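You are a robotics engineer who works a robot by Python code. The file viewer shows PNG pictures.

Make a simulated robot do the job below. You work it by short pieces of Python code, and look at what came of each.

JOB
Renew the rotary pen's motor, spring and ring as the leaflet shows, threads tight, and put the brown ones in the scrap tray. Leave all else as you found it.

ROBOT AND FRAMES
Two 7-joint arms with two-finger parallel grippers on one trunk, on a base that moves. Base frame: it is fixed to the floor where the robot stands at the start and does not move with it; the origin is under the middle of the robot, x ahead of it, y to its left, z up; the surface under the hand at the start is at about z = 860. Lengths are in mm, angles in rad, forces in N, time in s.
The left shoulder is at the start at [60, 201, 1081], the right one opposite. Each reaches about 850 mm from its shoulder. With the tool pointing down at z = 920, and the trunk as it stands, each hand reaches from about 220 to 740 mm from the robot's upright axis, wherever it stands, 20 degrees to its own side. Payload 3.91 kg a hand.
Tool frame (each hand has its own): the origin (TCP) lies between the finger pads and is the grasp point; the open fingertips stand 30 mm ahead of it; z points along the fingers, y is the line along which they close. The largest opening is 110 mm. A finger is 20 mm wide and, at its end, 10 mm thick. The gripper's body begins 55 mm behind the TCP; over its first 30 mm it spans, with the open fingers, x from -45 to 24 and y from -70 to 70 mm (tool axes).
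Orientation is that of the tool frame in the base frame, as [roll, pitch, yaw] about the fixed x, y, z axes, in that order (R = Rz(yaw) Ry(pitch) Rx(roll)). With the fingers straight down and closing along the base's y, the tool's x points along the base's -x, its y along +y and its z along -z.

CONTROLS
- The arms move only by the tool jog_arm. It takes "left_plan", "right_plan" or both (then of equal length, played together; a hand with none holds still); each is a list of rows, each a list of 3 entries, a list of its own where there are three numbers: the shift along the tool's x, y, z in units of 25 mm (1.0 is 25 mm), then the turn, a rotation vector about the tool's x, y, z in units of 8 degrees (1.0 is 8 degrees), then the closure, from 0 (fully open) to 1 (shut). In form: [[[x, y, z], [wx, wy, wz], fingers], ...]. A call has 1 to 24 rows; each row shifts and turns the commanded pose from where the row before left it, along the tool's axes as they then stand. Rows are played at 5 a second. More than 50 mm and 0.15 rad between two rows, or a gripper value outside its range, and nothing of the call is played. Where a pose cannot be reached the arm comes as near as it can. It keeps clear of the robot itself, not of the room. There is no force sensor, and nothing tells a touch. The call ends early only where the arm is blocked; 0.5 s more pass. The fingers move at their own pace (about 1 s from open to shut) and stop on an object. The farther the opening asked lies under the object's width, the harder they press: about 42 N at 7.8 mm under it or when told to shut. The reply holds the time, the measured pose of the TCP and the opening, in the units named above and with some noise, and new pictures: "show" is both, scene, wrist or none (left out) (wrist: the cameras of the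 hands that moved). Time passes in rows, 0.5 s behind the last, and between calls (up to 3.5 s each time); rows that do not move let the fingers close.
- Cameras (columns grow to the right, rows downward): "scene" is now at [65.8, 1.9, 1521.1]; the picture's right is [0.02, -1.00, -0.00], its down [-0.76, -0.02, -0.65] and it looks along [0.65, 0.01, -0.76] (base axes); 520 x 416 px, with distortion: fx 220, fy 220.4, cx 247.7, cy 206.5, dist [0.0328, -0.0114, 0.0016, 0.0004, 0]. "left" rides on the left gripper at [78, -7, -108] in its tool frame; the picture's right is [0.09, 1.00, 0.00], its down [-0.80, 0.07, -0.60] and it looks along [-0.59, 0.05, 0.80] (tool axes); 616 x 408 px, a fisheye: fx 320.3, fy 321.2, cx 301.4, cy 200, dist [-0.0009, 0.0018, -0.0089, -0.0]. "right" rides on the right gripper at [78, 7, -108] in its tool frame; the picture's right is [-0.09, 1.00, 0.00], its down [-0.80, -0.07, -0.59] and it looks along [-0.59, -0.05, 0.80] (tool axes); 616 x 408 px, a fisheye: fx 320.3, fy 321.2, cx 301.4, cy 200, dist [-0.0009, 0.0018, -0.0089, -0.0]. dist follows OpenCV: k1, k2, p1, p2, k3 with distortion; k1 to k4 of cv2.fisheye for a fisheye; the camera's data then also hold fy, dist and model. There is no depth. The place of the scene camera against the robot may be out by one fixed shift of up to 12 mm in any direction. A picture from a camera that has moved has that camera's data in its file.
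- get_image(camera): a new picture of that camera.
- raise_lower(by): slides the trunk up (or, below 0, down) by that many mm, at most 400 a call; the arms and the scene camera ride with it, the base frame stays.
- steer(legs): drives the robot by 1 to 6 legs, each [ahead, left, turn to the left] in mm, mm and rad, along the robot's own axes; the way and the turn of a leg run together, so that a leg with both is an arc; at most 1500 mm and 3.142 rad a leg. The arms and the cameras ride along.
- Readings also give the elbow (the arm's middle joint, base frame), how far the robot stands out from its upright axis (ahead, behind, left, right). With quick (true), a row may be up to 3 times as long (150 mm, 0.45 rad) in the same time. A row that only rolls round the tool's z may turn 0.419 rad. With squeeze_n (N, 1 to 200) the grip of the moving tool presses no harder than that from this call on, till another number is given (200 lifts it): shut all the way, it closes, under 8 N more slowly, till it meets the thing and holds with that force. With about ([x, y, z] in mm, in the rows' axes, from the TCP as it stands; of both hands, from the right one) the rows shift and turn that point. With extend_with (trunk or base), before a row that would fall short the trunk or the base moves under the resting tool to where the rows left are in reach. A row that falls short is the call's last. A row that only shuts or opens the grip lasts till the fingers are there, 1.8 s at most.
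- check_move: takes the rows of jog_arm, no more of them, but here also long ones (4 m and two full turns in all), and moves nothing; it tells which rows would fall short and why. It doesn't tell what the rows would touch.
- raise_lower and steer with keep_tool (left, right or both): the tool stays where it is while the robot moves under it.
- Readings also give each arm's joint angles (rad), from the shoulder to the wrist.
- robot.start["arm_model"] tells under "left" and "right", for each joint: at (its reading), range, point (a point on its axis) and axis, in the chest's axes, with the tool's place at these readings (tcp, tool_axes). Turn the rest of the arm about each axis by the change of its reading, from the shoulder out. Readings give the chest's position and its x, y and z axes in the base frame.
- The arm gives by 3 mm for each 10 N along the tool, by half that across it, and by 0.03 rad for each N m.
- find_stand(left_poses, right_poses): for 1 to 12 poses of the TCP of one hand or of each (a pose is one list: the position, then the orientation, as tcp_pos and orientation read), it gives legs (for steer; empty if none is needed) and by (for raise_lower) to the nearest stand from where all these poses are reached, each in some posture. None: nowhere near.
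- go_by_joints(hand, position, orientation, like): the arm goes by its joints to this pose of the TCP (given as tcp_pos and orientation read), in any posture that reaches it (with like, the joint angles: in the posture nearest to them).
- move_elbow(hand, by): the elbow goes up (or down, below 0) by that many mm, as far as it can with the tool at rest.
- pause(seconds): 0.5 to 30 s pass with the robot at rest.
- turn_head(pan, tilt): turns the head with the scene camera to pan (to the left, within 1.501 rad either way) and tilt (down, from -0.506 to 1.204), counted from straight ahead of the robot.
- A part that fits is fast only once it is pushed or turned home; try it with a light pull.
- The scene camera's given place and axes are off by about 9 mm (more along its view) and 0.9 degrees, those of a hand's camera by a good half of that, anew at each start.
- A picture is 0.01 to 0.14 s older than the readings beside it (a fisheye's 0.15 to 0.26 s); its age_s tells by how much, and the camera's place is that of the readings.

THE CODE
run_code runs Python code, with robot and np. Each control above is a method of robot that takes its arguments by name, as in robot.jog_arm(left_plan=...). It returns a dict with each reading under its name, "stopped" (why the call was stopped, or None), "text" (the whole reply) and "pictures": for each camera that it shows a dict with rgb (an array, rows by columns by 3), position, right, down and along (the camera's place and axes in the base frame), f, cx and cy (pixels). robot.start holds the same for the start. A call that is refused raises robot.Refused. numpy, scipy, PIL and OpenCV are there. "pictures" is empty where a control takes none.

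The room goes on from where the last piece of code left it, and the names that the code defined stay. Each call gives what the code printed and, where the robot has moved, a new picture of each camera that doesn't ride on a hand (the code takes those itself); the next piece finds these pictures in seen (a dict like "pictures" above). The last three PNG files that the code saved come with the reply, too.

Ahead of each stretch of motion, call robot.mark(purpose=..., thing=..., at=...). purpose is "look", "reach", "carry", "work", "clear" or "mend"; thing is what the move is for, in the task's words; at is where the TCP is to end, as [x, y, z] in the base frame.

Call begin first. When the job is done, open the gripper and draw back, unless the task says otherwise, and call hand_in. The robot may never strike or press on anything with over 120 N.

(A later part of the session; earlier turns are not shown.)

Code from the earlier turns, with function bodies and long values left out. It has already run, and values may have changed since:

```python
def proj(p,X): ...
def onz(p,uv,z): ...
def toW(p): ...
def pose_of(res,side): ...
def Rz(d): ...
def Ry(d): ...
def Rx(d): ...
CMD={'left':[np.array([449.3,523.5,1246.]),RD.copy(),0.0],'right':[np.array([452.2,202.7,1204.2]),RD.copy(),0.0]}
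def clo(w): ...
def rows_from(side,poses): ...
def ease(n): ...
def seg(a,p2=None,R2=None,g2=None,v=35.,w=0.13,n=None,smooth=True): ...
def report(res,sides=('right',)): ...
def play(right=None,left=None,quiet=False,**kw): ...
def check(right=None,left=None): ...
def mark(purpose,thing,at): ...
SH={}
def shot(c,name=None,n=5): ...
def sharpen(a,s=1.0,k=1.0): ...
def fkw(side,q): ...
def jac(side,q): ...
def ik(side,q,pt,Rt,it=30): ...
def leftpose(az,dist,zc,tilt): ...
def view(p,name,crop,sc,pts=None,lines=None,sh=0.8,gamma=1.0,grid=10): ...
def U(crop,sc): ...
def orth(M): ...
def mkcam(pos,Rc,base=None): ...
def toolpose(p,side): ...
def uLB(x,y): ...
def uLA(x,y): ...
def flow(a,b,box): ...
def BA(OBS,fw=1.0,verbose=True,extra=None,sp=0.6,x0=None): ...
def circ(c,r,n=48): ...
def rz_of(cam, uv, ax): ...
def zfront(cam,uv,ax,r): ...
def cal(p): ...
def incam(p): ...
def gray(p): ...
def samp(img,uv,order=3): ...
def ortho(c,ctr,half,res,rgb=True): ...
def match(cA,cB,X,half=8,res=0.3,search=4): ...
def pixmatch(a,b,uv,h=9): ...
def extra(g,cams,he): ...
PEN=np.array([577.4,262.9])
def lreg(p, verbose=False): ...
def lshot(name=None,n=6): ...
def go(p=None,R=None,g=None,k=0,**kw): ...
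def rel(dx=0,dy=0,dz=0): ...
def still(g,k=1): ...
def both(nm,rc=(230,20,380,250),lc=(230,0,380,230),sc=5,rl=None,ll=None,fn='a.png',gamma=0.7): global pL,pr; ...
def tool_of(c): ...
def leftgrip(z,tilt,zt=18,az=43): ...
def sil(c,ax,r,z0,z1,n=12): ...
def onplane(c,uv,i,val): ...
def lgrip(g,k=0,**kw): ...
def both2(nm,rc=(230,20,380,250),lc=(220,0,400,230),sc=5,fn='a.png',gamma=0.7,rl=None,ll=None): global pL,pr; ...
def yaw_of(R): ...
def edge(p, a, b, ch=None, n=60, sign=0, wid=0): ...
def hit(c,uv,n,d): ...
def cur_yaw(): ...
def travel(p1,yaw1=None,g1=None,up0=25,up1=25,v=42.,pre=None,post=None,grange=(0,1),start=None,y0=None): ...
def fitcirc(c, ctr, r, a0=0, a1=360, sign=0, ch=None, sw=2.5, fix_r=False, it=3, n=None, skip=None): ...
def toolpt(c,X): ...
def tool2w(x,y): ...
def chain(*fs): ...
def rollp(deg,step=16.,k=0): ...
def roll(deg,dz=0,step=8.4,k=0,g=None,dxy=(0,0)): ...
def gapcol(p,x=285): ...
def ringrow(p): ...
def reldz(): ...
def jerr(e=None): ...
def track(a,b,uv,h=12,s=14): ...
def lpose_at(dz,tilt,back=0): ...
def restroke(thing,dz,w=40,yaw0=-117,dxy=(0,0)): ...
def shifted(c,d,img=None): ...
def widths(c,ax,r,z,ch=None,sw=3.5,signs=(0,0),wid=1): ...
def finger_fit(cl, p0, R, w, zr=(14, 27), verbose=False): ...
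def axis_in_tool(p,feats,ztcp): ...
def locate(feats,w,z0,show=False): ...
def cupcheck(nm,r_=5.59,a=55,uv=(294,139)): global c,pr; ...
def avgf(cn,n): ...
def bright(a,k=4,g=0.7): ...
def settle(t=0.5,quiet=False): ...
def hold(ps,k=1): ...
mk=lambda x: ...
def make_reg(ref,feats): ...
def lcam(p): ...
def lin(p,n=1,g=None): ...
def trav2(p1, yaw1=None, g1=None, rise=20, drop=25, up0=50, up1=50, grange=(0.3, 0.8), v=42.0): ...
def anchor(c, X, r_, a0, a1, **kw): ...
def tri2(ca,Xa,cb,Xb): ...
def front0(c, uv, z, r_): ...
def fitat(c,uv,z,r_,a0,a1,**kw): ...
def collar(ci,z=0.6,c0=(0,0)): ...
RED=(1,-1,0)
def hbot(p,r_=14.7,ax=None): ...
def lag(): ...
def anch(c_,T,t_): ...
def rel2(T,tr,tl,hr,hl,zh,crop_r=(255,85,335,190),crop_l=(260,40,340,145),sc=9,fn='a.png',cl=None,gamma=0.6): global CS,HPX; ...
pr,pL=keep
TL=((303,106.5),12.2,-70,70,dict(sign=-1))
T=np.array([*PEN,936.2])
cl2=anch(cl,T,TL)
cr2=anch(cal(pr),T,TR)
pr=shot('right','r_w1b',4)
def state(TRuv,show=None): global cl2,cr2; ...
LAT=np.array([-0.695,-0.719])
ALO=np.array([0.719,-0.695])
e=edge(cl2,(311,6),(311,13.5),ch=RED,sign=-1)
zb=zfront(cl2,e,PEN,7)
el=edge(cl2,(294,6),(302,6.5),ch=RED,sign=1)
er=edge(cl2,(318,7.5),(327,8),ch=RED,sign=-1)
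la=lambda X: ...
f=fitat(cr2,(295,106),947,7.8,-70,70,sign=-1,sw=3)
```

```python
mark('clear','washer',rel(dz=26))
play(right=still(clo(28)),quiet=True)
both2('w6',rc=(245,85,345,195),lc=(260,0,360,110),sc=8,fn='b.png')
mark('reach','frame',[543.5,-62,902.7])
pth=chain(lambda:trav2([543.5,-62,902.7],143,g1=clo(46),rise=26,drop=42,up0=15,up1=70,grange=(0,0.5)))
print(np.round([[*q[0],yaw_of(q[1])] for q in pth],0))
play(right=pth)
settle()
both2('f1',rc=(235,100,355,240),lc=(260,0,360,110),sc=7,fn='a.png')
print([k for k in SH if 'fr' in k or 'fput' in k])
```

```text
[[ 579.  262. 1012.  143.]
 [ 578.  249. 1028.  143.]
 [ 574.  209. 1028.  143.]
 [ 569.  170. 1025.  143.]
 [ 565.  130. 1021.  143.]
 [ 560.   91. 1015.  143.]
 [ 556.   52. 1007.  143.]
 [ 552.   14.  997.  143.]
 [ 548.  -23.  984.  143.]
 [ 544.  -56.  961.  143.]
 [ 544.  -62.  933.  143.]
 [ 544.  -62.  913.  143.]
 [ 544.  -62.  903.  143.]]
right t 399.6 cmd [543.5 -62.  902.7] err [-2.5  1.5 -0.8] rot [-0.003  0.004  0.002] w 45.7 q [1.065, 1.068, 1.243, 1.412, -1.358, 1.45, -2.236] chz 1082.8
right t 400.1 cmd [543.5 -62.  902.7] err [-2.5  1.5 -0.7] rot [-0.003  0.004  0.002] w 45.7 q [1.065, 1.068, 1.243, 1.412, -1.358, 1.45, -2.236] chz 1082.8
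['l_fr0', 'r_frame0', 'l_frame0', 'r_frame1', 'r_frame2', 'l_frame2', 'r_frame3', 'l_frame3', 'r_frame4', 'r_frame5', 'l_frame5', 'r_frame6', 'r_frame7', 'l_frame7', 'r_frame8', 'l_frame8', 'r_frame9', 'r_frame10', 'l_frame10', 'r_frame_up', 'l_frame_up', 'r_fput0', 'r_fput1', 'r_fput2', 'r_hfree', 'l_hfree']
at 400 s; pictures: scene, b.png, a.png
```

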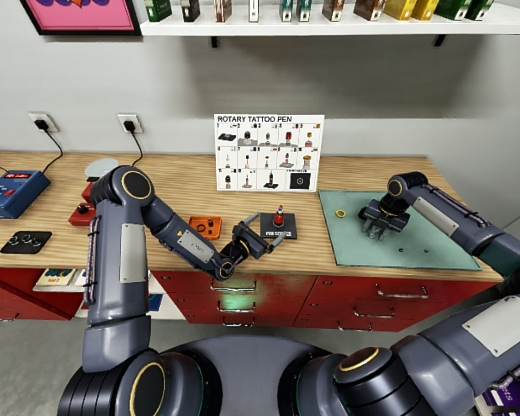

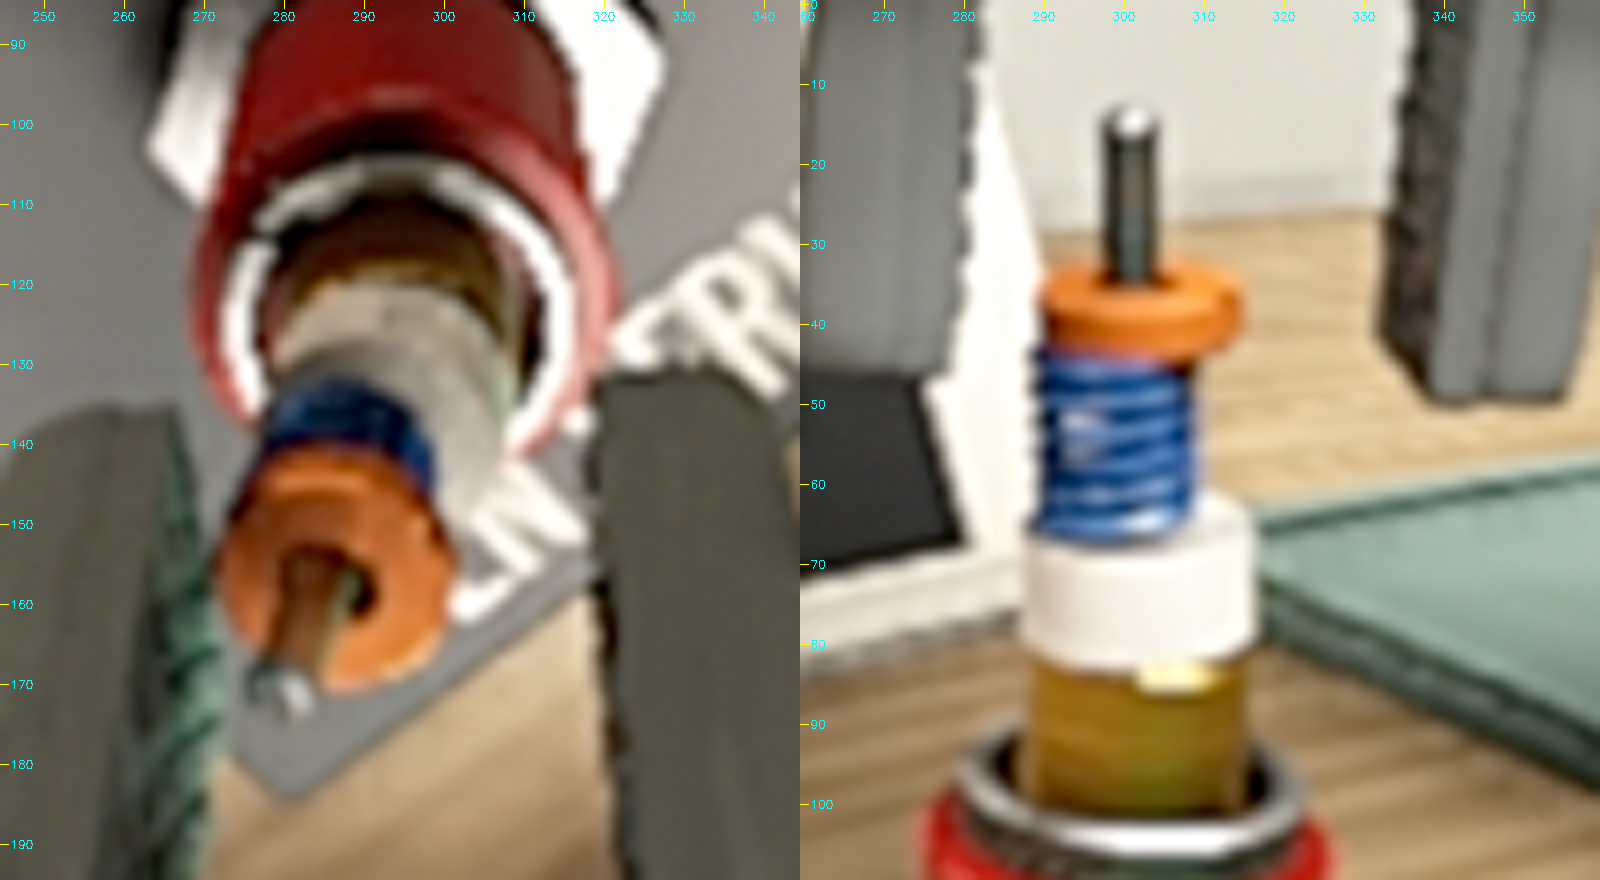

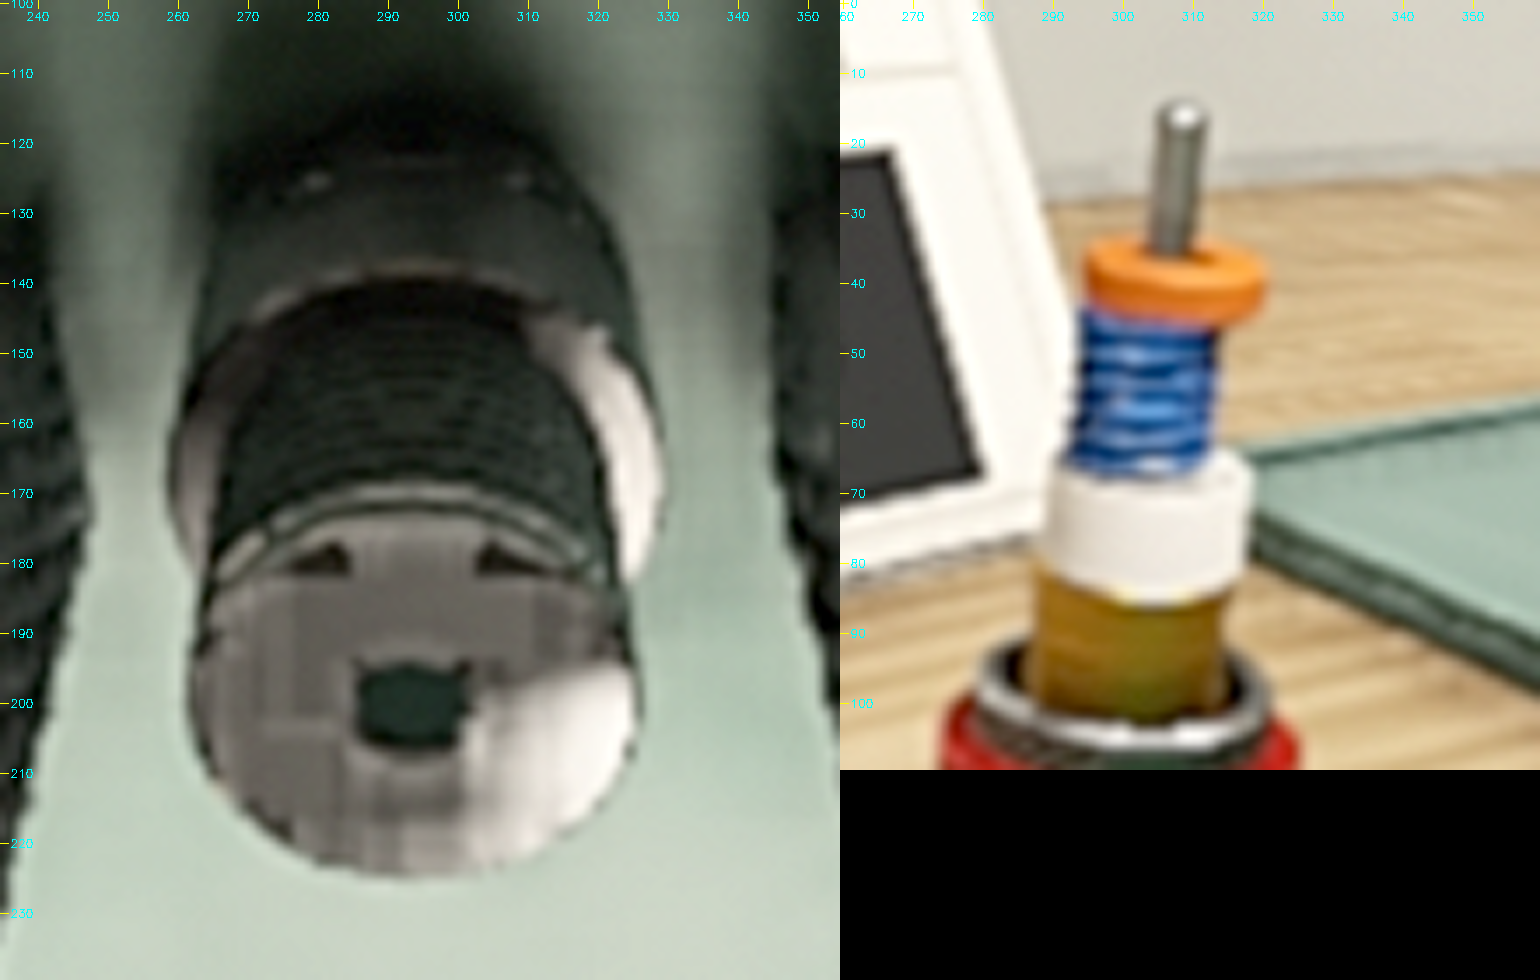

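```python
ci=incam(pr);f=fitcirc(ci,onz(ci,(293.7,200.8),-9),11.6,100,260,sign=1);print(f,onz(ci,(293.7,200.8),-9))
dd=tool2w(*onz(ci,(293.7,200.8),-9)[:2])
play(right=chain(lambda:seg(CMD['right'],rel(dd[0],dd[1],0.4),None,clo(36),n=1),lambda:still(1.0)),squeeze_n=40)
mark('carry','frame',[579.5,261.3,1025])
pth=chain(lambda:trav2([579.5,261.3,1025],143,rise=14,drop=6,up0=100,up1=20))
print(np.round([[*q[0],yaw_of(q[1])] for q in pth],0))
play(right=pth)
settle()
both2('f2',rc=(245,75,345,235),lc=(260,0,360,125),sc=7,fn='a.png')
```

```text
(array([ 0.839,  0.541, -9.   ]), 12.27487840422726, 0.21) [ 0.427  0.188 -9.   ]
right t 401.1 cmd [543.7 -62.4 903.1] err [-2.6  2.3 -1.5] rot [ 0.001 -0.003  0.003] w 29.3 q [1.068, 1.066, 1.246, 1.415, -1.358, 1.445, -2.236] chz 1082.8
[[ 544.  -62.  915.  143.]
 [ 544.  -57.  939.  143.]
 [ 547.  -32.  967.  143.]
 [ 551.   -1.  986.  143.]
 [ 554.   33. 1000.  143.]
 [ 558.   68. 1011.  143.]
 [ 562.  104. 1020.  143.]
 [ 566.  140. 1027.  143.]
 [ 570.  177. 1033.  143.]
 [ 574.  214. 1036.  143.]
 [ 577.  241. 1036.  143.]
 [ 579.  259. 1033.  143.]
 [ 580.  261. 1025.  143.]]
right t 404.6 cmd [ 579.5  261.3 1025. ] err [-2.   1.  -0.6] rot [-0.    -0.005  0.003] w 29.3 q [0.297, 1.063, 1.203, 1.326, -1.206, 1.651, -1.609] chz 1078.9
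right t 405.1 cmd [ 579.5  261.3 1025. ] err [-1.5  1.1 -0.1] rot [-0.    -0.005  0.003] w 29.3 q [0.298, 1.063, 1.203, 1.326, -1.208, 1.649, -1.611] chz 1078.9
at 405 s; pictures: scene, a.png
```

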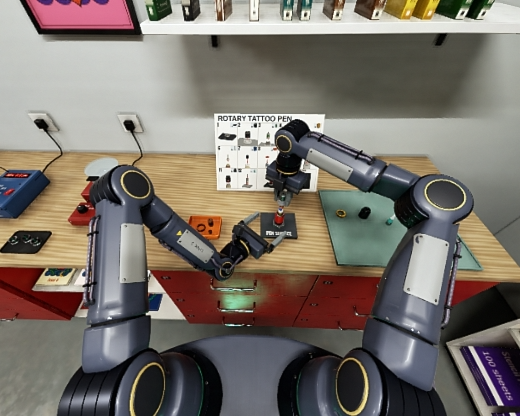

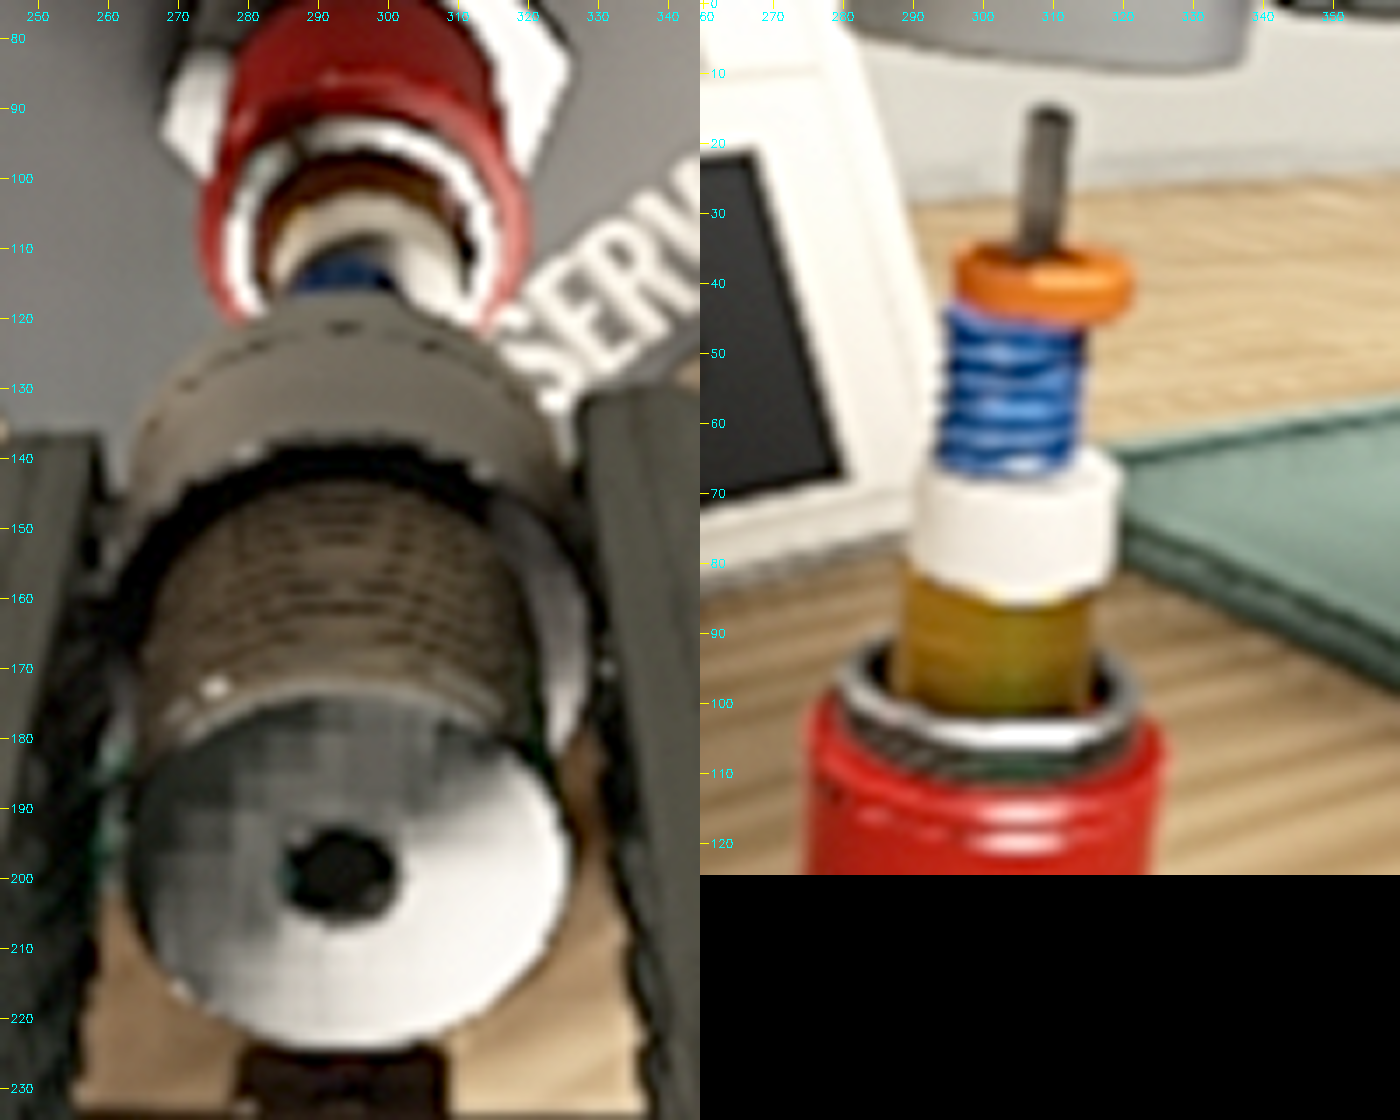

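```python
TR=((296,91),12.2,-110,110,dict(sign=-1,sw=3))
D=rel2([*PEN,936.2],TR,TL,((294.5,115.7),15,-60,60,dict(sign=0,skip=[(-20,20)])),((312,9),15,-70,70,dict(sign=1,skip=[(-70,-45)])),988.5,crop_r=(255,80,335,185),crop_l=(265,0,345,115))
HP=HPX;cr2,cl2=CS;print('frame',la(T+D))
print('rod lat',[widths(cl2,PEN,1.75,z,sw=3.5) for z in (976,980)],'washer',widths(cl2,PEN,7,970),'spring',widths(cl2,PEN,5.7,961),'foot',widths(cl2,PEN,7.8,951),'cam',widths(cl2,PEN,7.8,942))
f=fitat(cr2,(296.5,102),947,7.8,-70,70,sign=-1,sw=3);print('foot bottom',f,la(f[0]))
zt=T[2]+D[2]+43.8;print('hole',la(onz(cr2,(293.5,199.8),zt)),zt, 'ztool',cal(pr)['tool'][0][2]-T[2]-D[2])
```

```text
shift [ 0.06 -0.11  0.  ] fit 12.2 0.17 held [ 1.25 -0.42 52.3 ] 15.0 0.14
shift [ 1.21 -0.8   0.  ] fit 12.2 0.12 held [ 3.36 -1.41 52.3 ] 15.0 0.2
held - target [ 1.6  -0.24 52.55] res [0.37 0.37] HPX [294.03 145.79]
frame (np.float64(-0.94), np.float64(1.32))
rod lat [(3.56, 0.59), (3.44, 0.45)] washer (13.55, 1.19) spring (10.63, -0.47) foot (15.87, 0.55) cam (15.21, -0.06)
foot bottom (array([578.051, 261.757, 947.   ]), 7.8, 0.2) (np.float64(0.37), np.float64(1.26))
hole (np.float64(-0.16), np.float64(1.44)) 1032.5543876621396 ztool 35.42138466277288
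at 405 s; pictures: a.png
```

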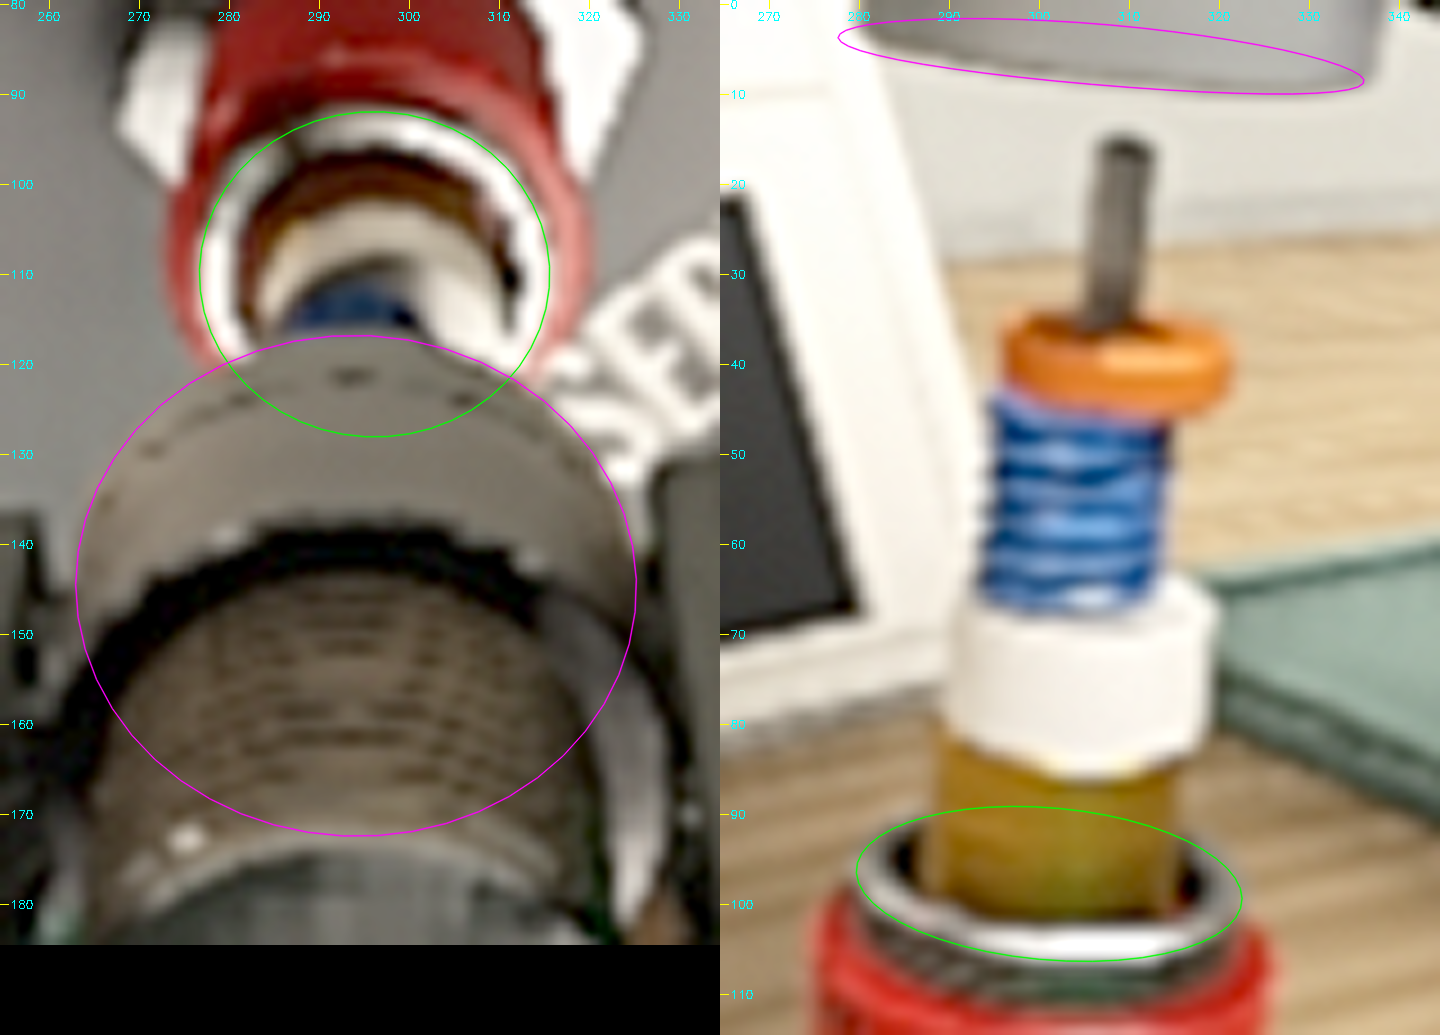

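```python
mark('carry','frame',[578.6,260.6,969])
play(right=chain(lambda:lin(rel(-0.9,-0.65,-3)),lambda:seg(CMD['right'],rel(0,0,-37),n=8)))
settle()
both2('f3',rc=(245,75,345,235),lc=(260,0,360,125),sc=7,fn='b.png')
```

```text
right t 407.4 cmd [578.6 260.7 985. ] err [-2.   1.9 -0.1] rot [-0.002 -0.004  0.003] w 29.3 q [0.332, 1.115, 1.178, 1.382, -1.255, 1.585, -1.583] chz 1078.2
right t 407.9 cmd [578.6 260.7 985. ] err [-2.1  2.2 -0.1] rot [-0.    -0.005  0.003] w 29.3 q [0.332, 1.115, 1.178, 1.382, -1.255, 1.585, -1.583] chz 1078.2
at 408 s; pictures: scene, b.png
```

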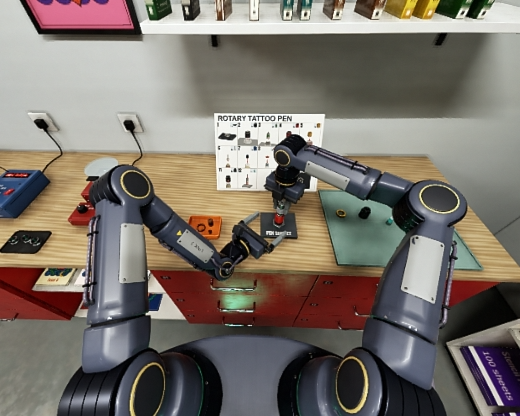

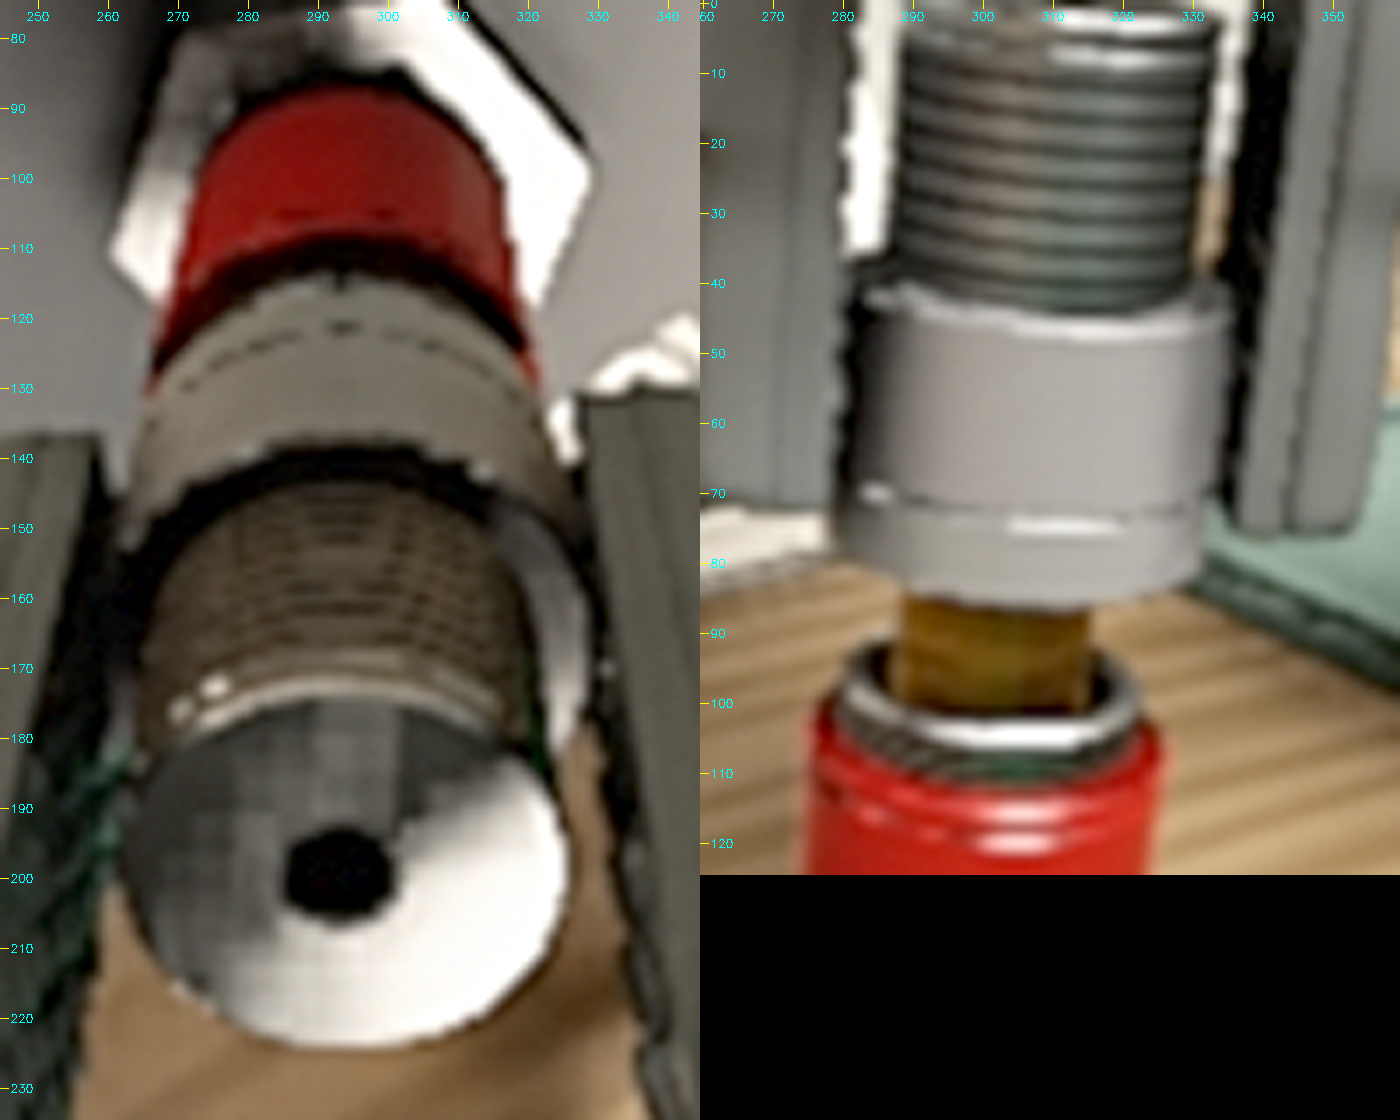

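```python
cr_f2=cr2
q=proj(cr_f2,circ([*PEN,898.4],14.7));u=q[q[:,1].argmin()]
B=fitat(cr_f2,u,898.4,14.7,-70,70,sign=-1,ch=RED,sw=3);print('B',B,la(B[0]))
def state2(uv):
    global cl2,cr2
    cl2=anch(lcam(pL),T,TL);cr2=anch(cal(pr),B[0],(uv,14.7,-70,70,dict(sign=-1,ch=RED,sw=3)))
state2((295,87))
h=fitat(cl2,(306,86),948.5,15,-75,75,sign=0,skip=[(-75,-60)]);print(h,la(h[0]))
X,res=tri2(cr2,onz(cr2,HP,948.5),cl2,h[0]);print('frame',X,la(X),res,'right only',la(onz(cr2,HP,X[2])),la(onz(cr2,(293.5,199.8),X[2]+43.8)))
print('spigot',[widths(cl2,PEN,11.8,z,sw=4) for z in (978,984)],'cam',widths(cl2,PEN,7.8,940))
```

```text
B (array([577.864, 262.893, 898.4  ]), 14.7, 0.16) (np.float64(-0.32), np.float64(0.34))
(array([578.553, 261.182, 948.5  ]), 15.0, 0.31) (np.float64(0.43), np.float64(2.02))
frame [577.808 262.056 948.907] (np.float64(0.32), np.float64(0.88)) [0.11 0.11] right only (np.float64(0.22), np.float64(0.88)) (np.float64(0.56), np.float64(0.9))
spigot [(25.68, -0.66), (25.79, -0.7)] cam (17.13, 0.44)
at 408 s; pictures: none, as the robot has not moved
```

```python
go(rel(0,-0.15,-9.5),n=5)
settle()
both2('f4',rc=(245,75,345,235),lc=(260,0,360,125),sc=7,fn='b.png')
state2((295,92))
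h=fitat(cl2,(305,101),939.5,15,-70,70,sign=-1,sw=3);print(h,la(h[0]))
X,res=tri2(cr2,onz(cr2,HP,939.5),cl2,h[0]);print('frame',X,la(X),res,'right only',la(onz(cr2,HP,X[2])),la(onz(cr2,(293.5,199.8),X[2]+43.8)))
```

```text
right t 409.1 cmd [578.6 260.5 975.5] err [-3.3  2.  -1.1] rot [-0.    -0.005  0.003] w 29.3 q [0.34, 1.124, 1.166, 1.396, -1.264, 1.566, -1.578] chz 1078.2
right t 409.6 cmd [578.6 260.5 975.5] err [-3.1  1.9 -1. ] rot [-0.    -0.005  0.003] w 29.3 q [0.34, 1.124, 1.166, 1.396, -1.264, 1.566, -1.58] chz 1078.2
(array([574.488, 265.369, 939.5  ]), 15.0, 0.08) (np.float64(0.25), np.float64(-3.81))
frame [577.171 262.061 937.755] (np.float64(0.76), np.float64(0.42)) [0.46 0.46] right only (np.float64(1.22), np.float64(0.41)) (np.float64(1.61), np.float64(0.35))
at 410 s; pictures: scene, b.png
```

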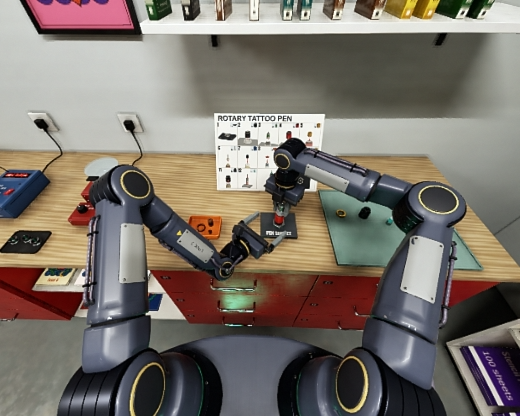

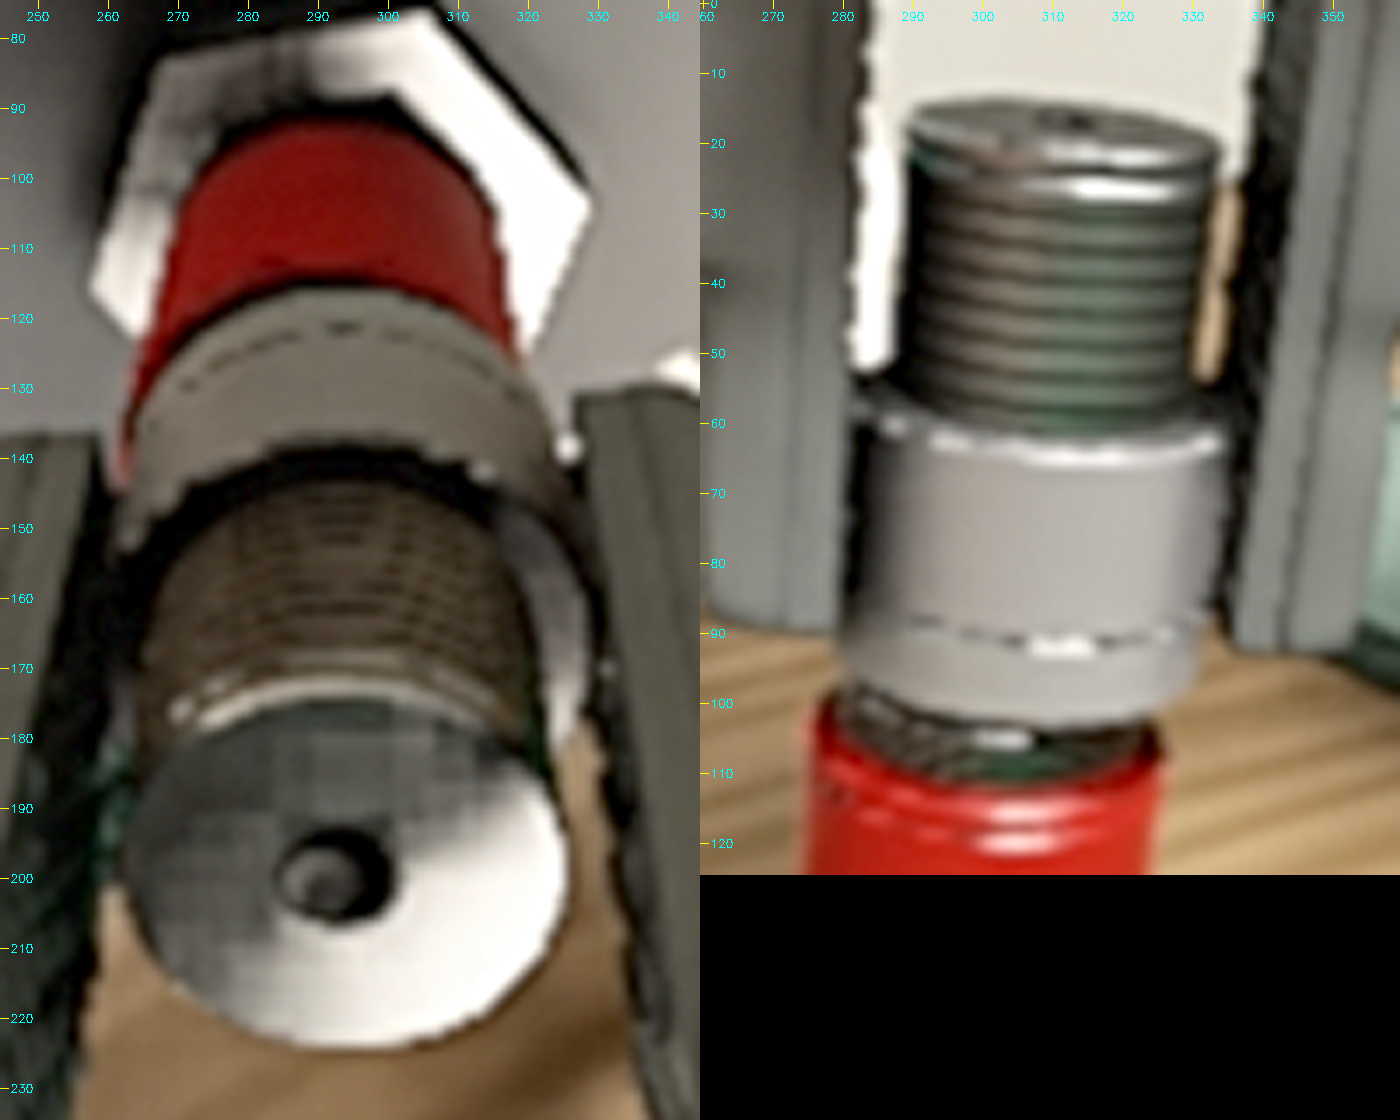

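```python
cl2=shifted(lcam(pL),[1.21,-0.8,0])
print('housing',[widths(cl2,PEN,14.85,z,ch=RED) for z in (910,920,928)])
print('frame',[widths(cl2,np.array(PEN)+1.5*LAT,15,z,sw=3) for z in (940,941)])
h=fitat(cl2,(306,103),939.0,15,-75,75,sign=-1,sw=2);print(h,la(h[0]))
print('hole L',rz_of(cl2,(311.5,17.5),PEN))
cr2=anch(cal(pr),B[0],((293.5,91.5),14.7,-70,70,dict(sign=-1,ch=RED,sw=3)))
X,res=tri2(cr2,onz(cr2,HP,939.5),cl2,h[0]);print('frame',X,la(X),res,'right only',la(onz(cr2,HP,X[2])),la(onz(cr2,(293.5,199.8),X[2]+43.8)),'rod',la(onz(cr2,(290.2,200.3),983.6)))
```

```text
housing [(29.93, 0.17), (29.56, 0.08), (29.19, 0.42)]
frame [(29.22, 0.29), (28.93, 0.16)]
(array([577.105, 260.523, 939.   ]), 15.0, 0.1) (np.float64(1.91), np.float64(1.44))
hole L (1.6560693931561588, 982.629290885881)
frame [577.111 261.011 939.137] (np.float64(1.56), np.float64(1.1)) [0.35 0.35] right only (np.float64(1.21), np.float64(1.11)) (np.float64(1.59), np.float64(1.37)) rod (np.float64(0.4), np.float64(1.59))
at 410 s; pictures: none, as the robot has not moved
```

```python
go(rel(0.45,1.5,-1.2),n=2)
settle()
both2('f5',rc=(245,75,345,235),lc=(260,0,360,125),sc=7,fn='b.png')
def fstate(yb=104.5,yr=92,zz=937.5):
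    global cl2,cr2
    cl2=shifted(lcam(pL),[1.21,-0.8,0])
    print('housing',[widths(cl2,PEN,14.85,z,ch=RED) for z in (910,920,928)],'frame',[widths(cl2,PEN,15,zz+z,sw=3.5) for z in (1,2)])
    h=fitat(cl2,(304,yb),zz,15,-75,75,sign=-1,sw=2.5)
    cr2=anch(cal(pr),B[0],((294.5,yr),14.7,-70,70,dict(sign=-1,ch=RED,sw=3)))
    X,res=tri2(cr2,onz(cr2,HP,zz),cl2,h[0]);print('frame',X.round(2),la(X),res,'L',la(h[0]),h[2],'R',la(onz(cr2,HP,X[2])))
fstate()
```

```text
right t 410.4 cmd [579.1 262.  974.3] err [-1.8  0.8 -1.7] rot [-0.    -0.005  0.003] w 29.3 q [0.337, 1.127, 1.164, 1.393, -1.265, 1.564, -1.578] chz 1078.2
right t 410.9 cmd [579.1 262.  974.3] err [-1.9  0.7 -1.7] rot [-0.    -0.005  0.003] w 29.3 q [0.337, 1.127, 1.164, 1.393, -1.265, 1.564, -1.578] chz 1078.2
housing [(29.99, 0.15), (29.67, 0.01), (29.48, 0.14)] frame [(29.54, 0.6), (29.61, 0.65)]
frame [577.74 262.36 937.81] (np.float64(0.15), np.float64(0.62)) [0.15 0.15] L (np.float64(0.3), np.float64(1.36)) 0.11 R (np.float64(0.01), np.float64(0.62))
at 411 s; pictures: scene, b.png
```

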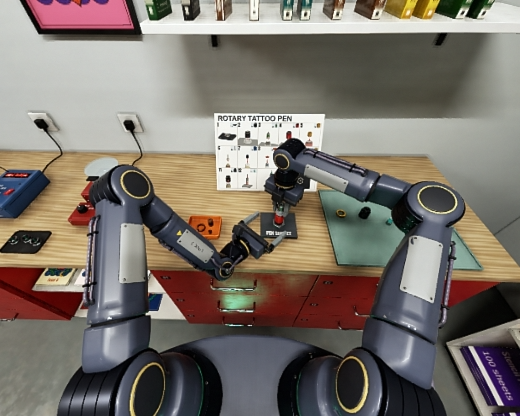

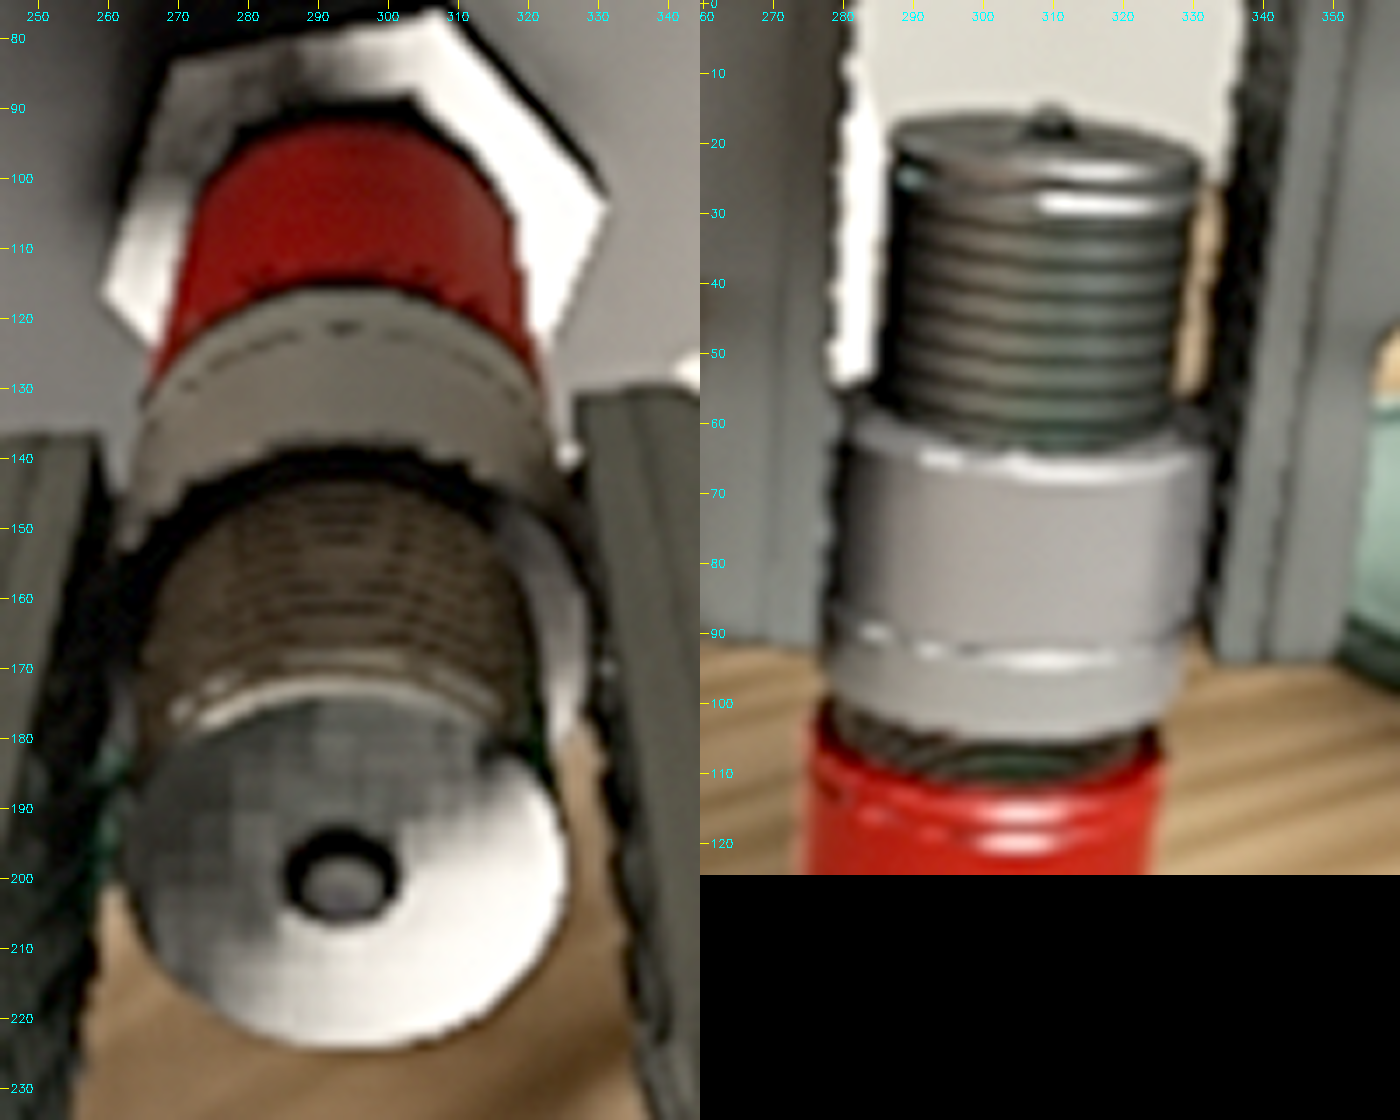

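```python
go(rel(-0.1,0.25,-4.2),n=3)
settle()
both2('f6',rc=(245,75,345,235),lc=(260,0,360,125),sc=7,fn='b.png')
fstate(108.5,94,935.3)
```

```text
right t 411.6 cmd [579.  262.3 970.1] err [-1.1  1.1  2. ] rot [-0.001 -0.002  0.003] w 29.3 q [0.337, 1.133, 1.161, 1.393, -1.265, 1.56, -1.578] chz 1078.3
right t 412.1 cmd [579.  262.3 970.1] err [-1.1  0.9  2. ] rot [ 0.002 -0.002  0.003] w 29.3 q [0.339, 1.133, 1.161, 1.393, -1.265, 1.56, -1.58] chz 1078.3
housing [(29.92, 0.12), (29.53, 0.01), (29.26, 0.16)] frame [(28.84, -0.06), (27.91, -0.54)]
frame [577.23 263.02 935.67] (np.float64(0.04), np.float64(-0.21)) [0.1 0.1] L (np.float64(0.14), np.float64(0.64)) 0.15 R (np.float64(-0.07), np.float64(-0.21))
at 412 s; pictures: scene, b.png
```

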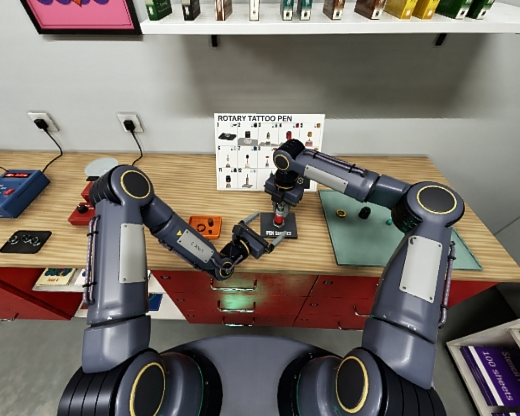

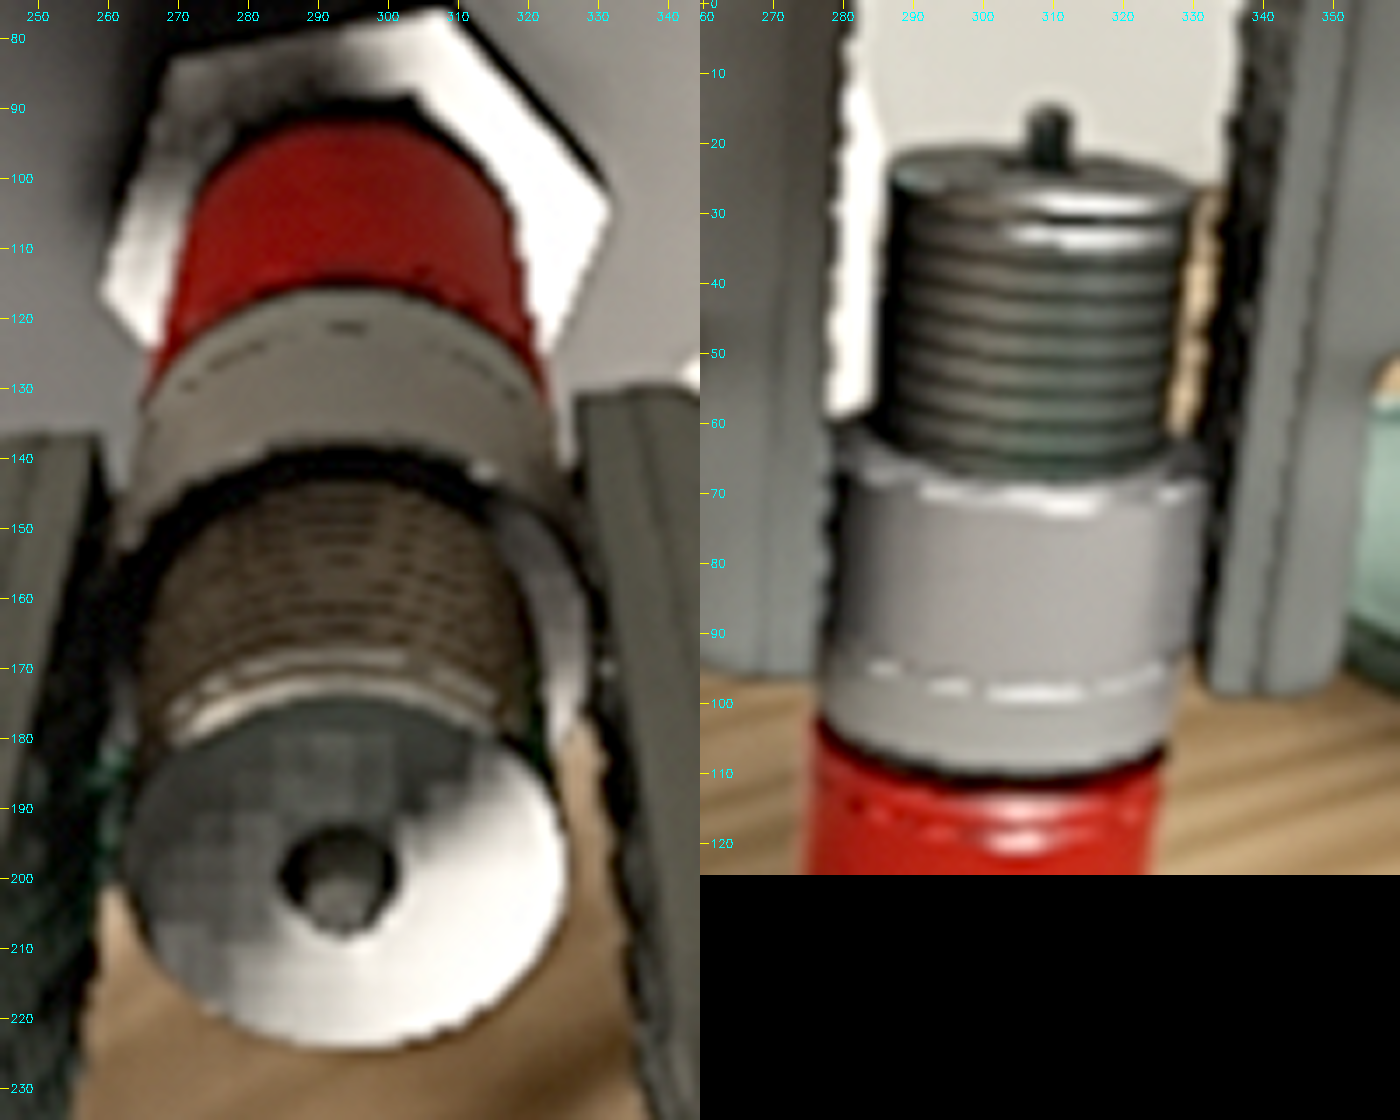

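```python
def ftop(p):
    cl=lcam(p);o=[]
    for x,dy in ((298,-0.6),(319,1.2)):
        e=edge(cl,(x,15+dy),(x,29+dy),sign=-1,wid=1);o.append(round(rz_of(cl,e,PEN)[1],2))
    return o
print('start',ftop(pL))
mark('work','frame (screw on)',rel(dz=-0.8))
tot=0
play(right=chain(lambda:roll(-8,-0.6,dxy=(-0.6,0.4)),lambda:rollp(-172,step=18)));tot+=180
both2('f7',rc=(245,75,345,235),lc=(260,0,360,125),sc=7,fn='b.png');print(ftop(pL))
```

```text
start [980.44, 976.02]
right t 414.9 cmd [578.4 262.7 969.5] err [0.2 0.4 2.1] rot [ 0.001 -0.001 -0.005] w 29.3 q [0.208, 0.96, 0.829, 1.393, -1.005, 1.356, 1.477] chz 1078.5
[979.8, 979.77]
at 415 s; pictures: scene, b.png
```

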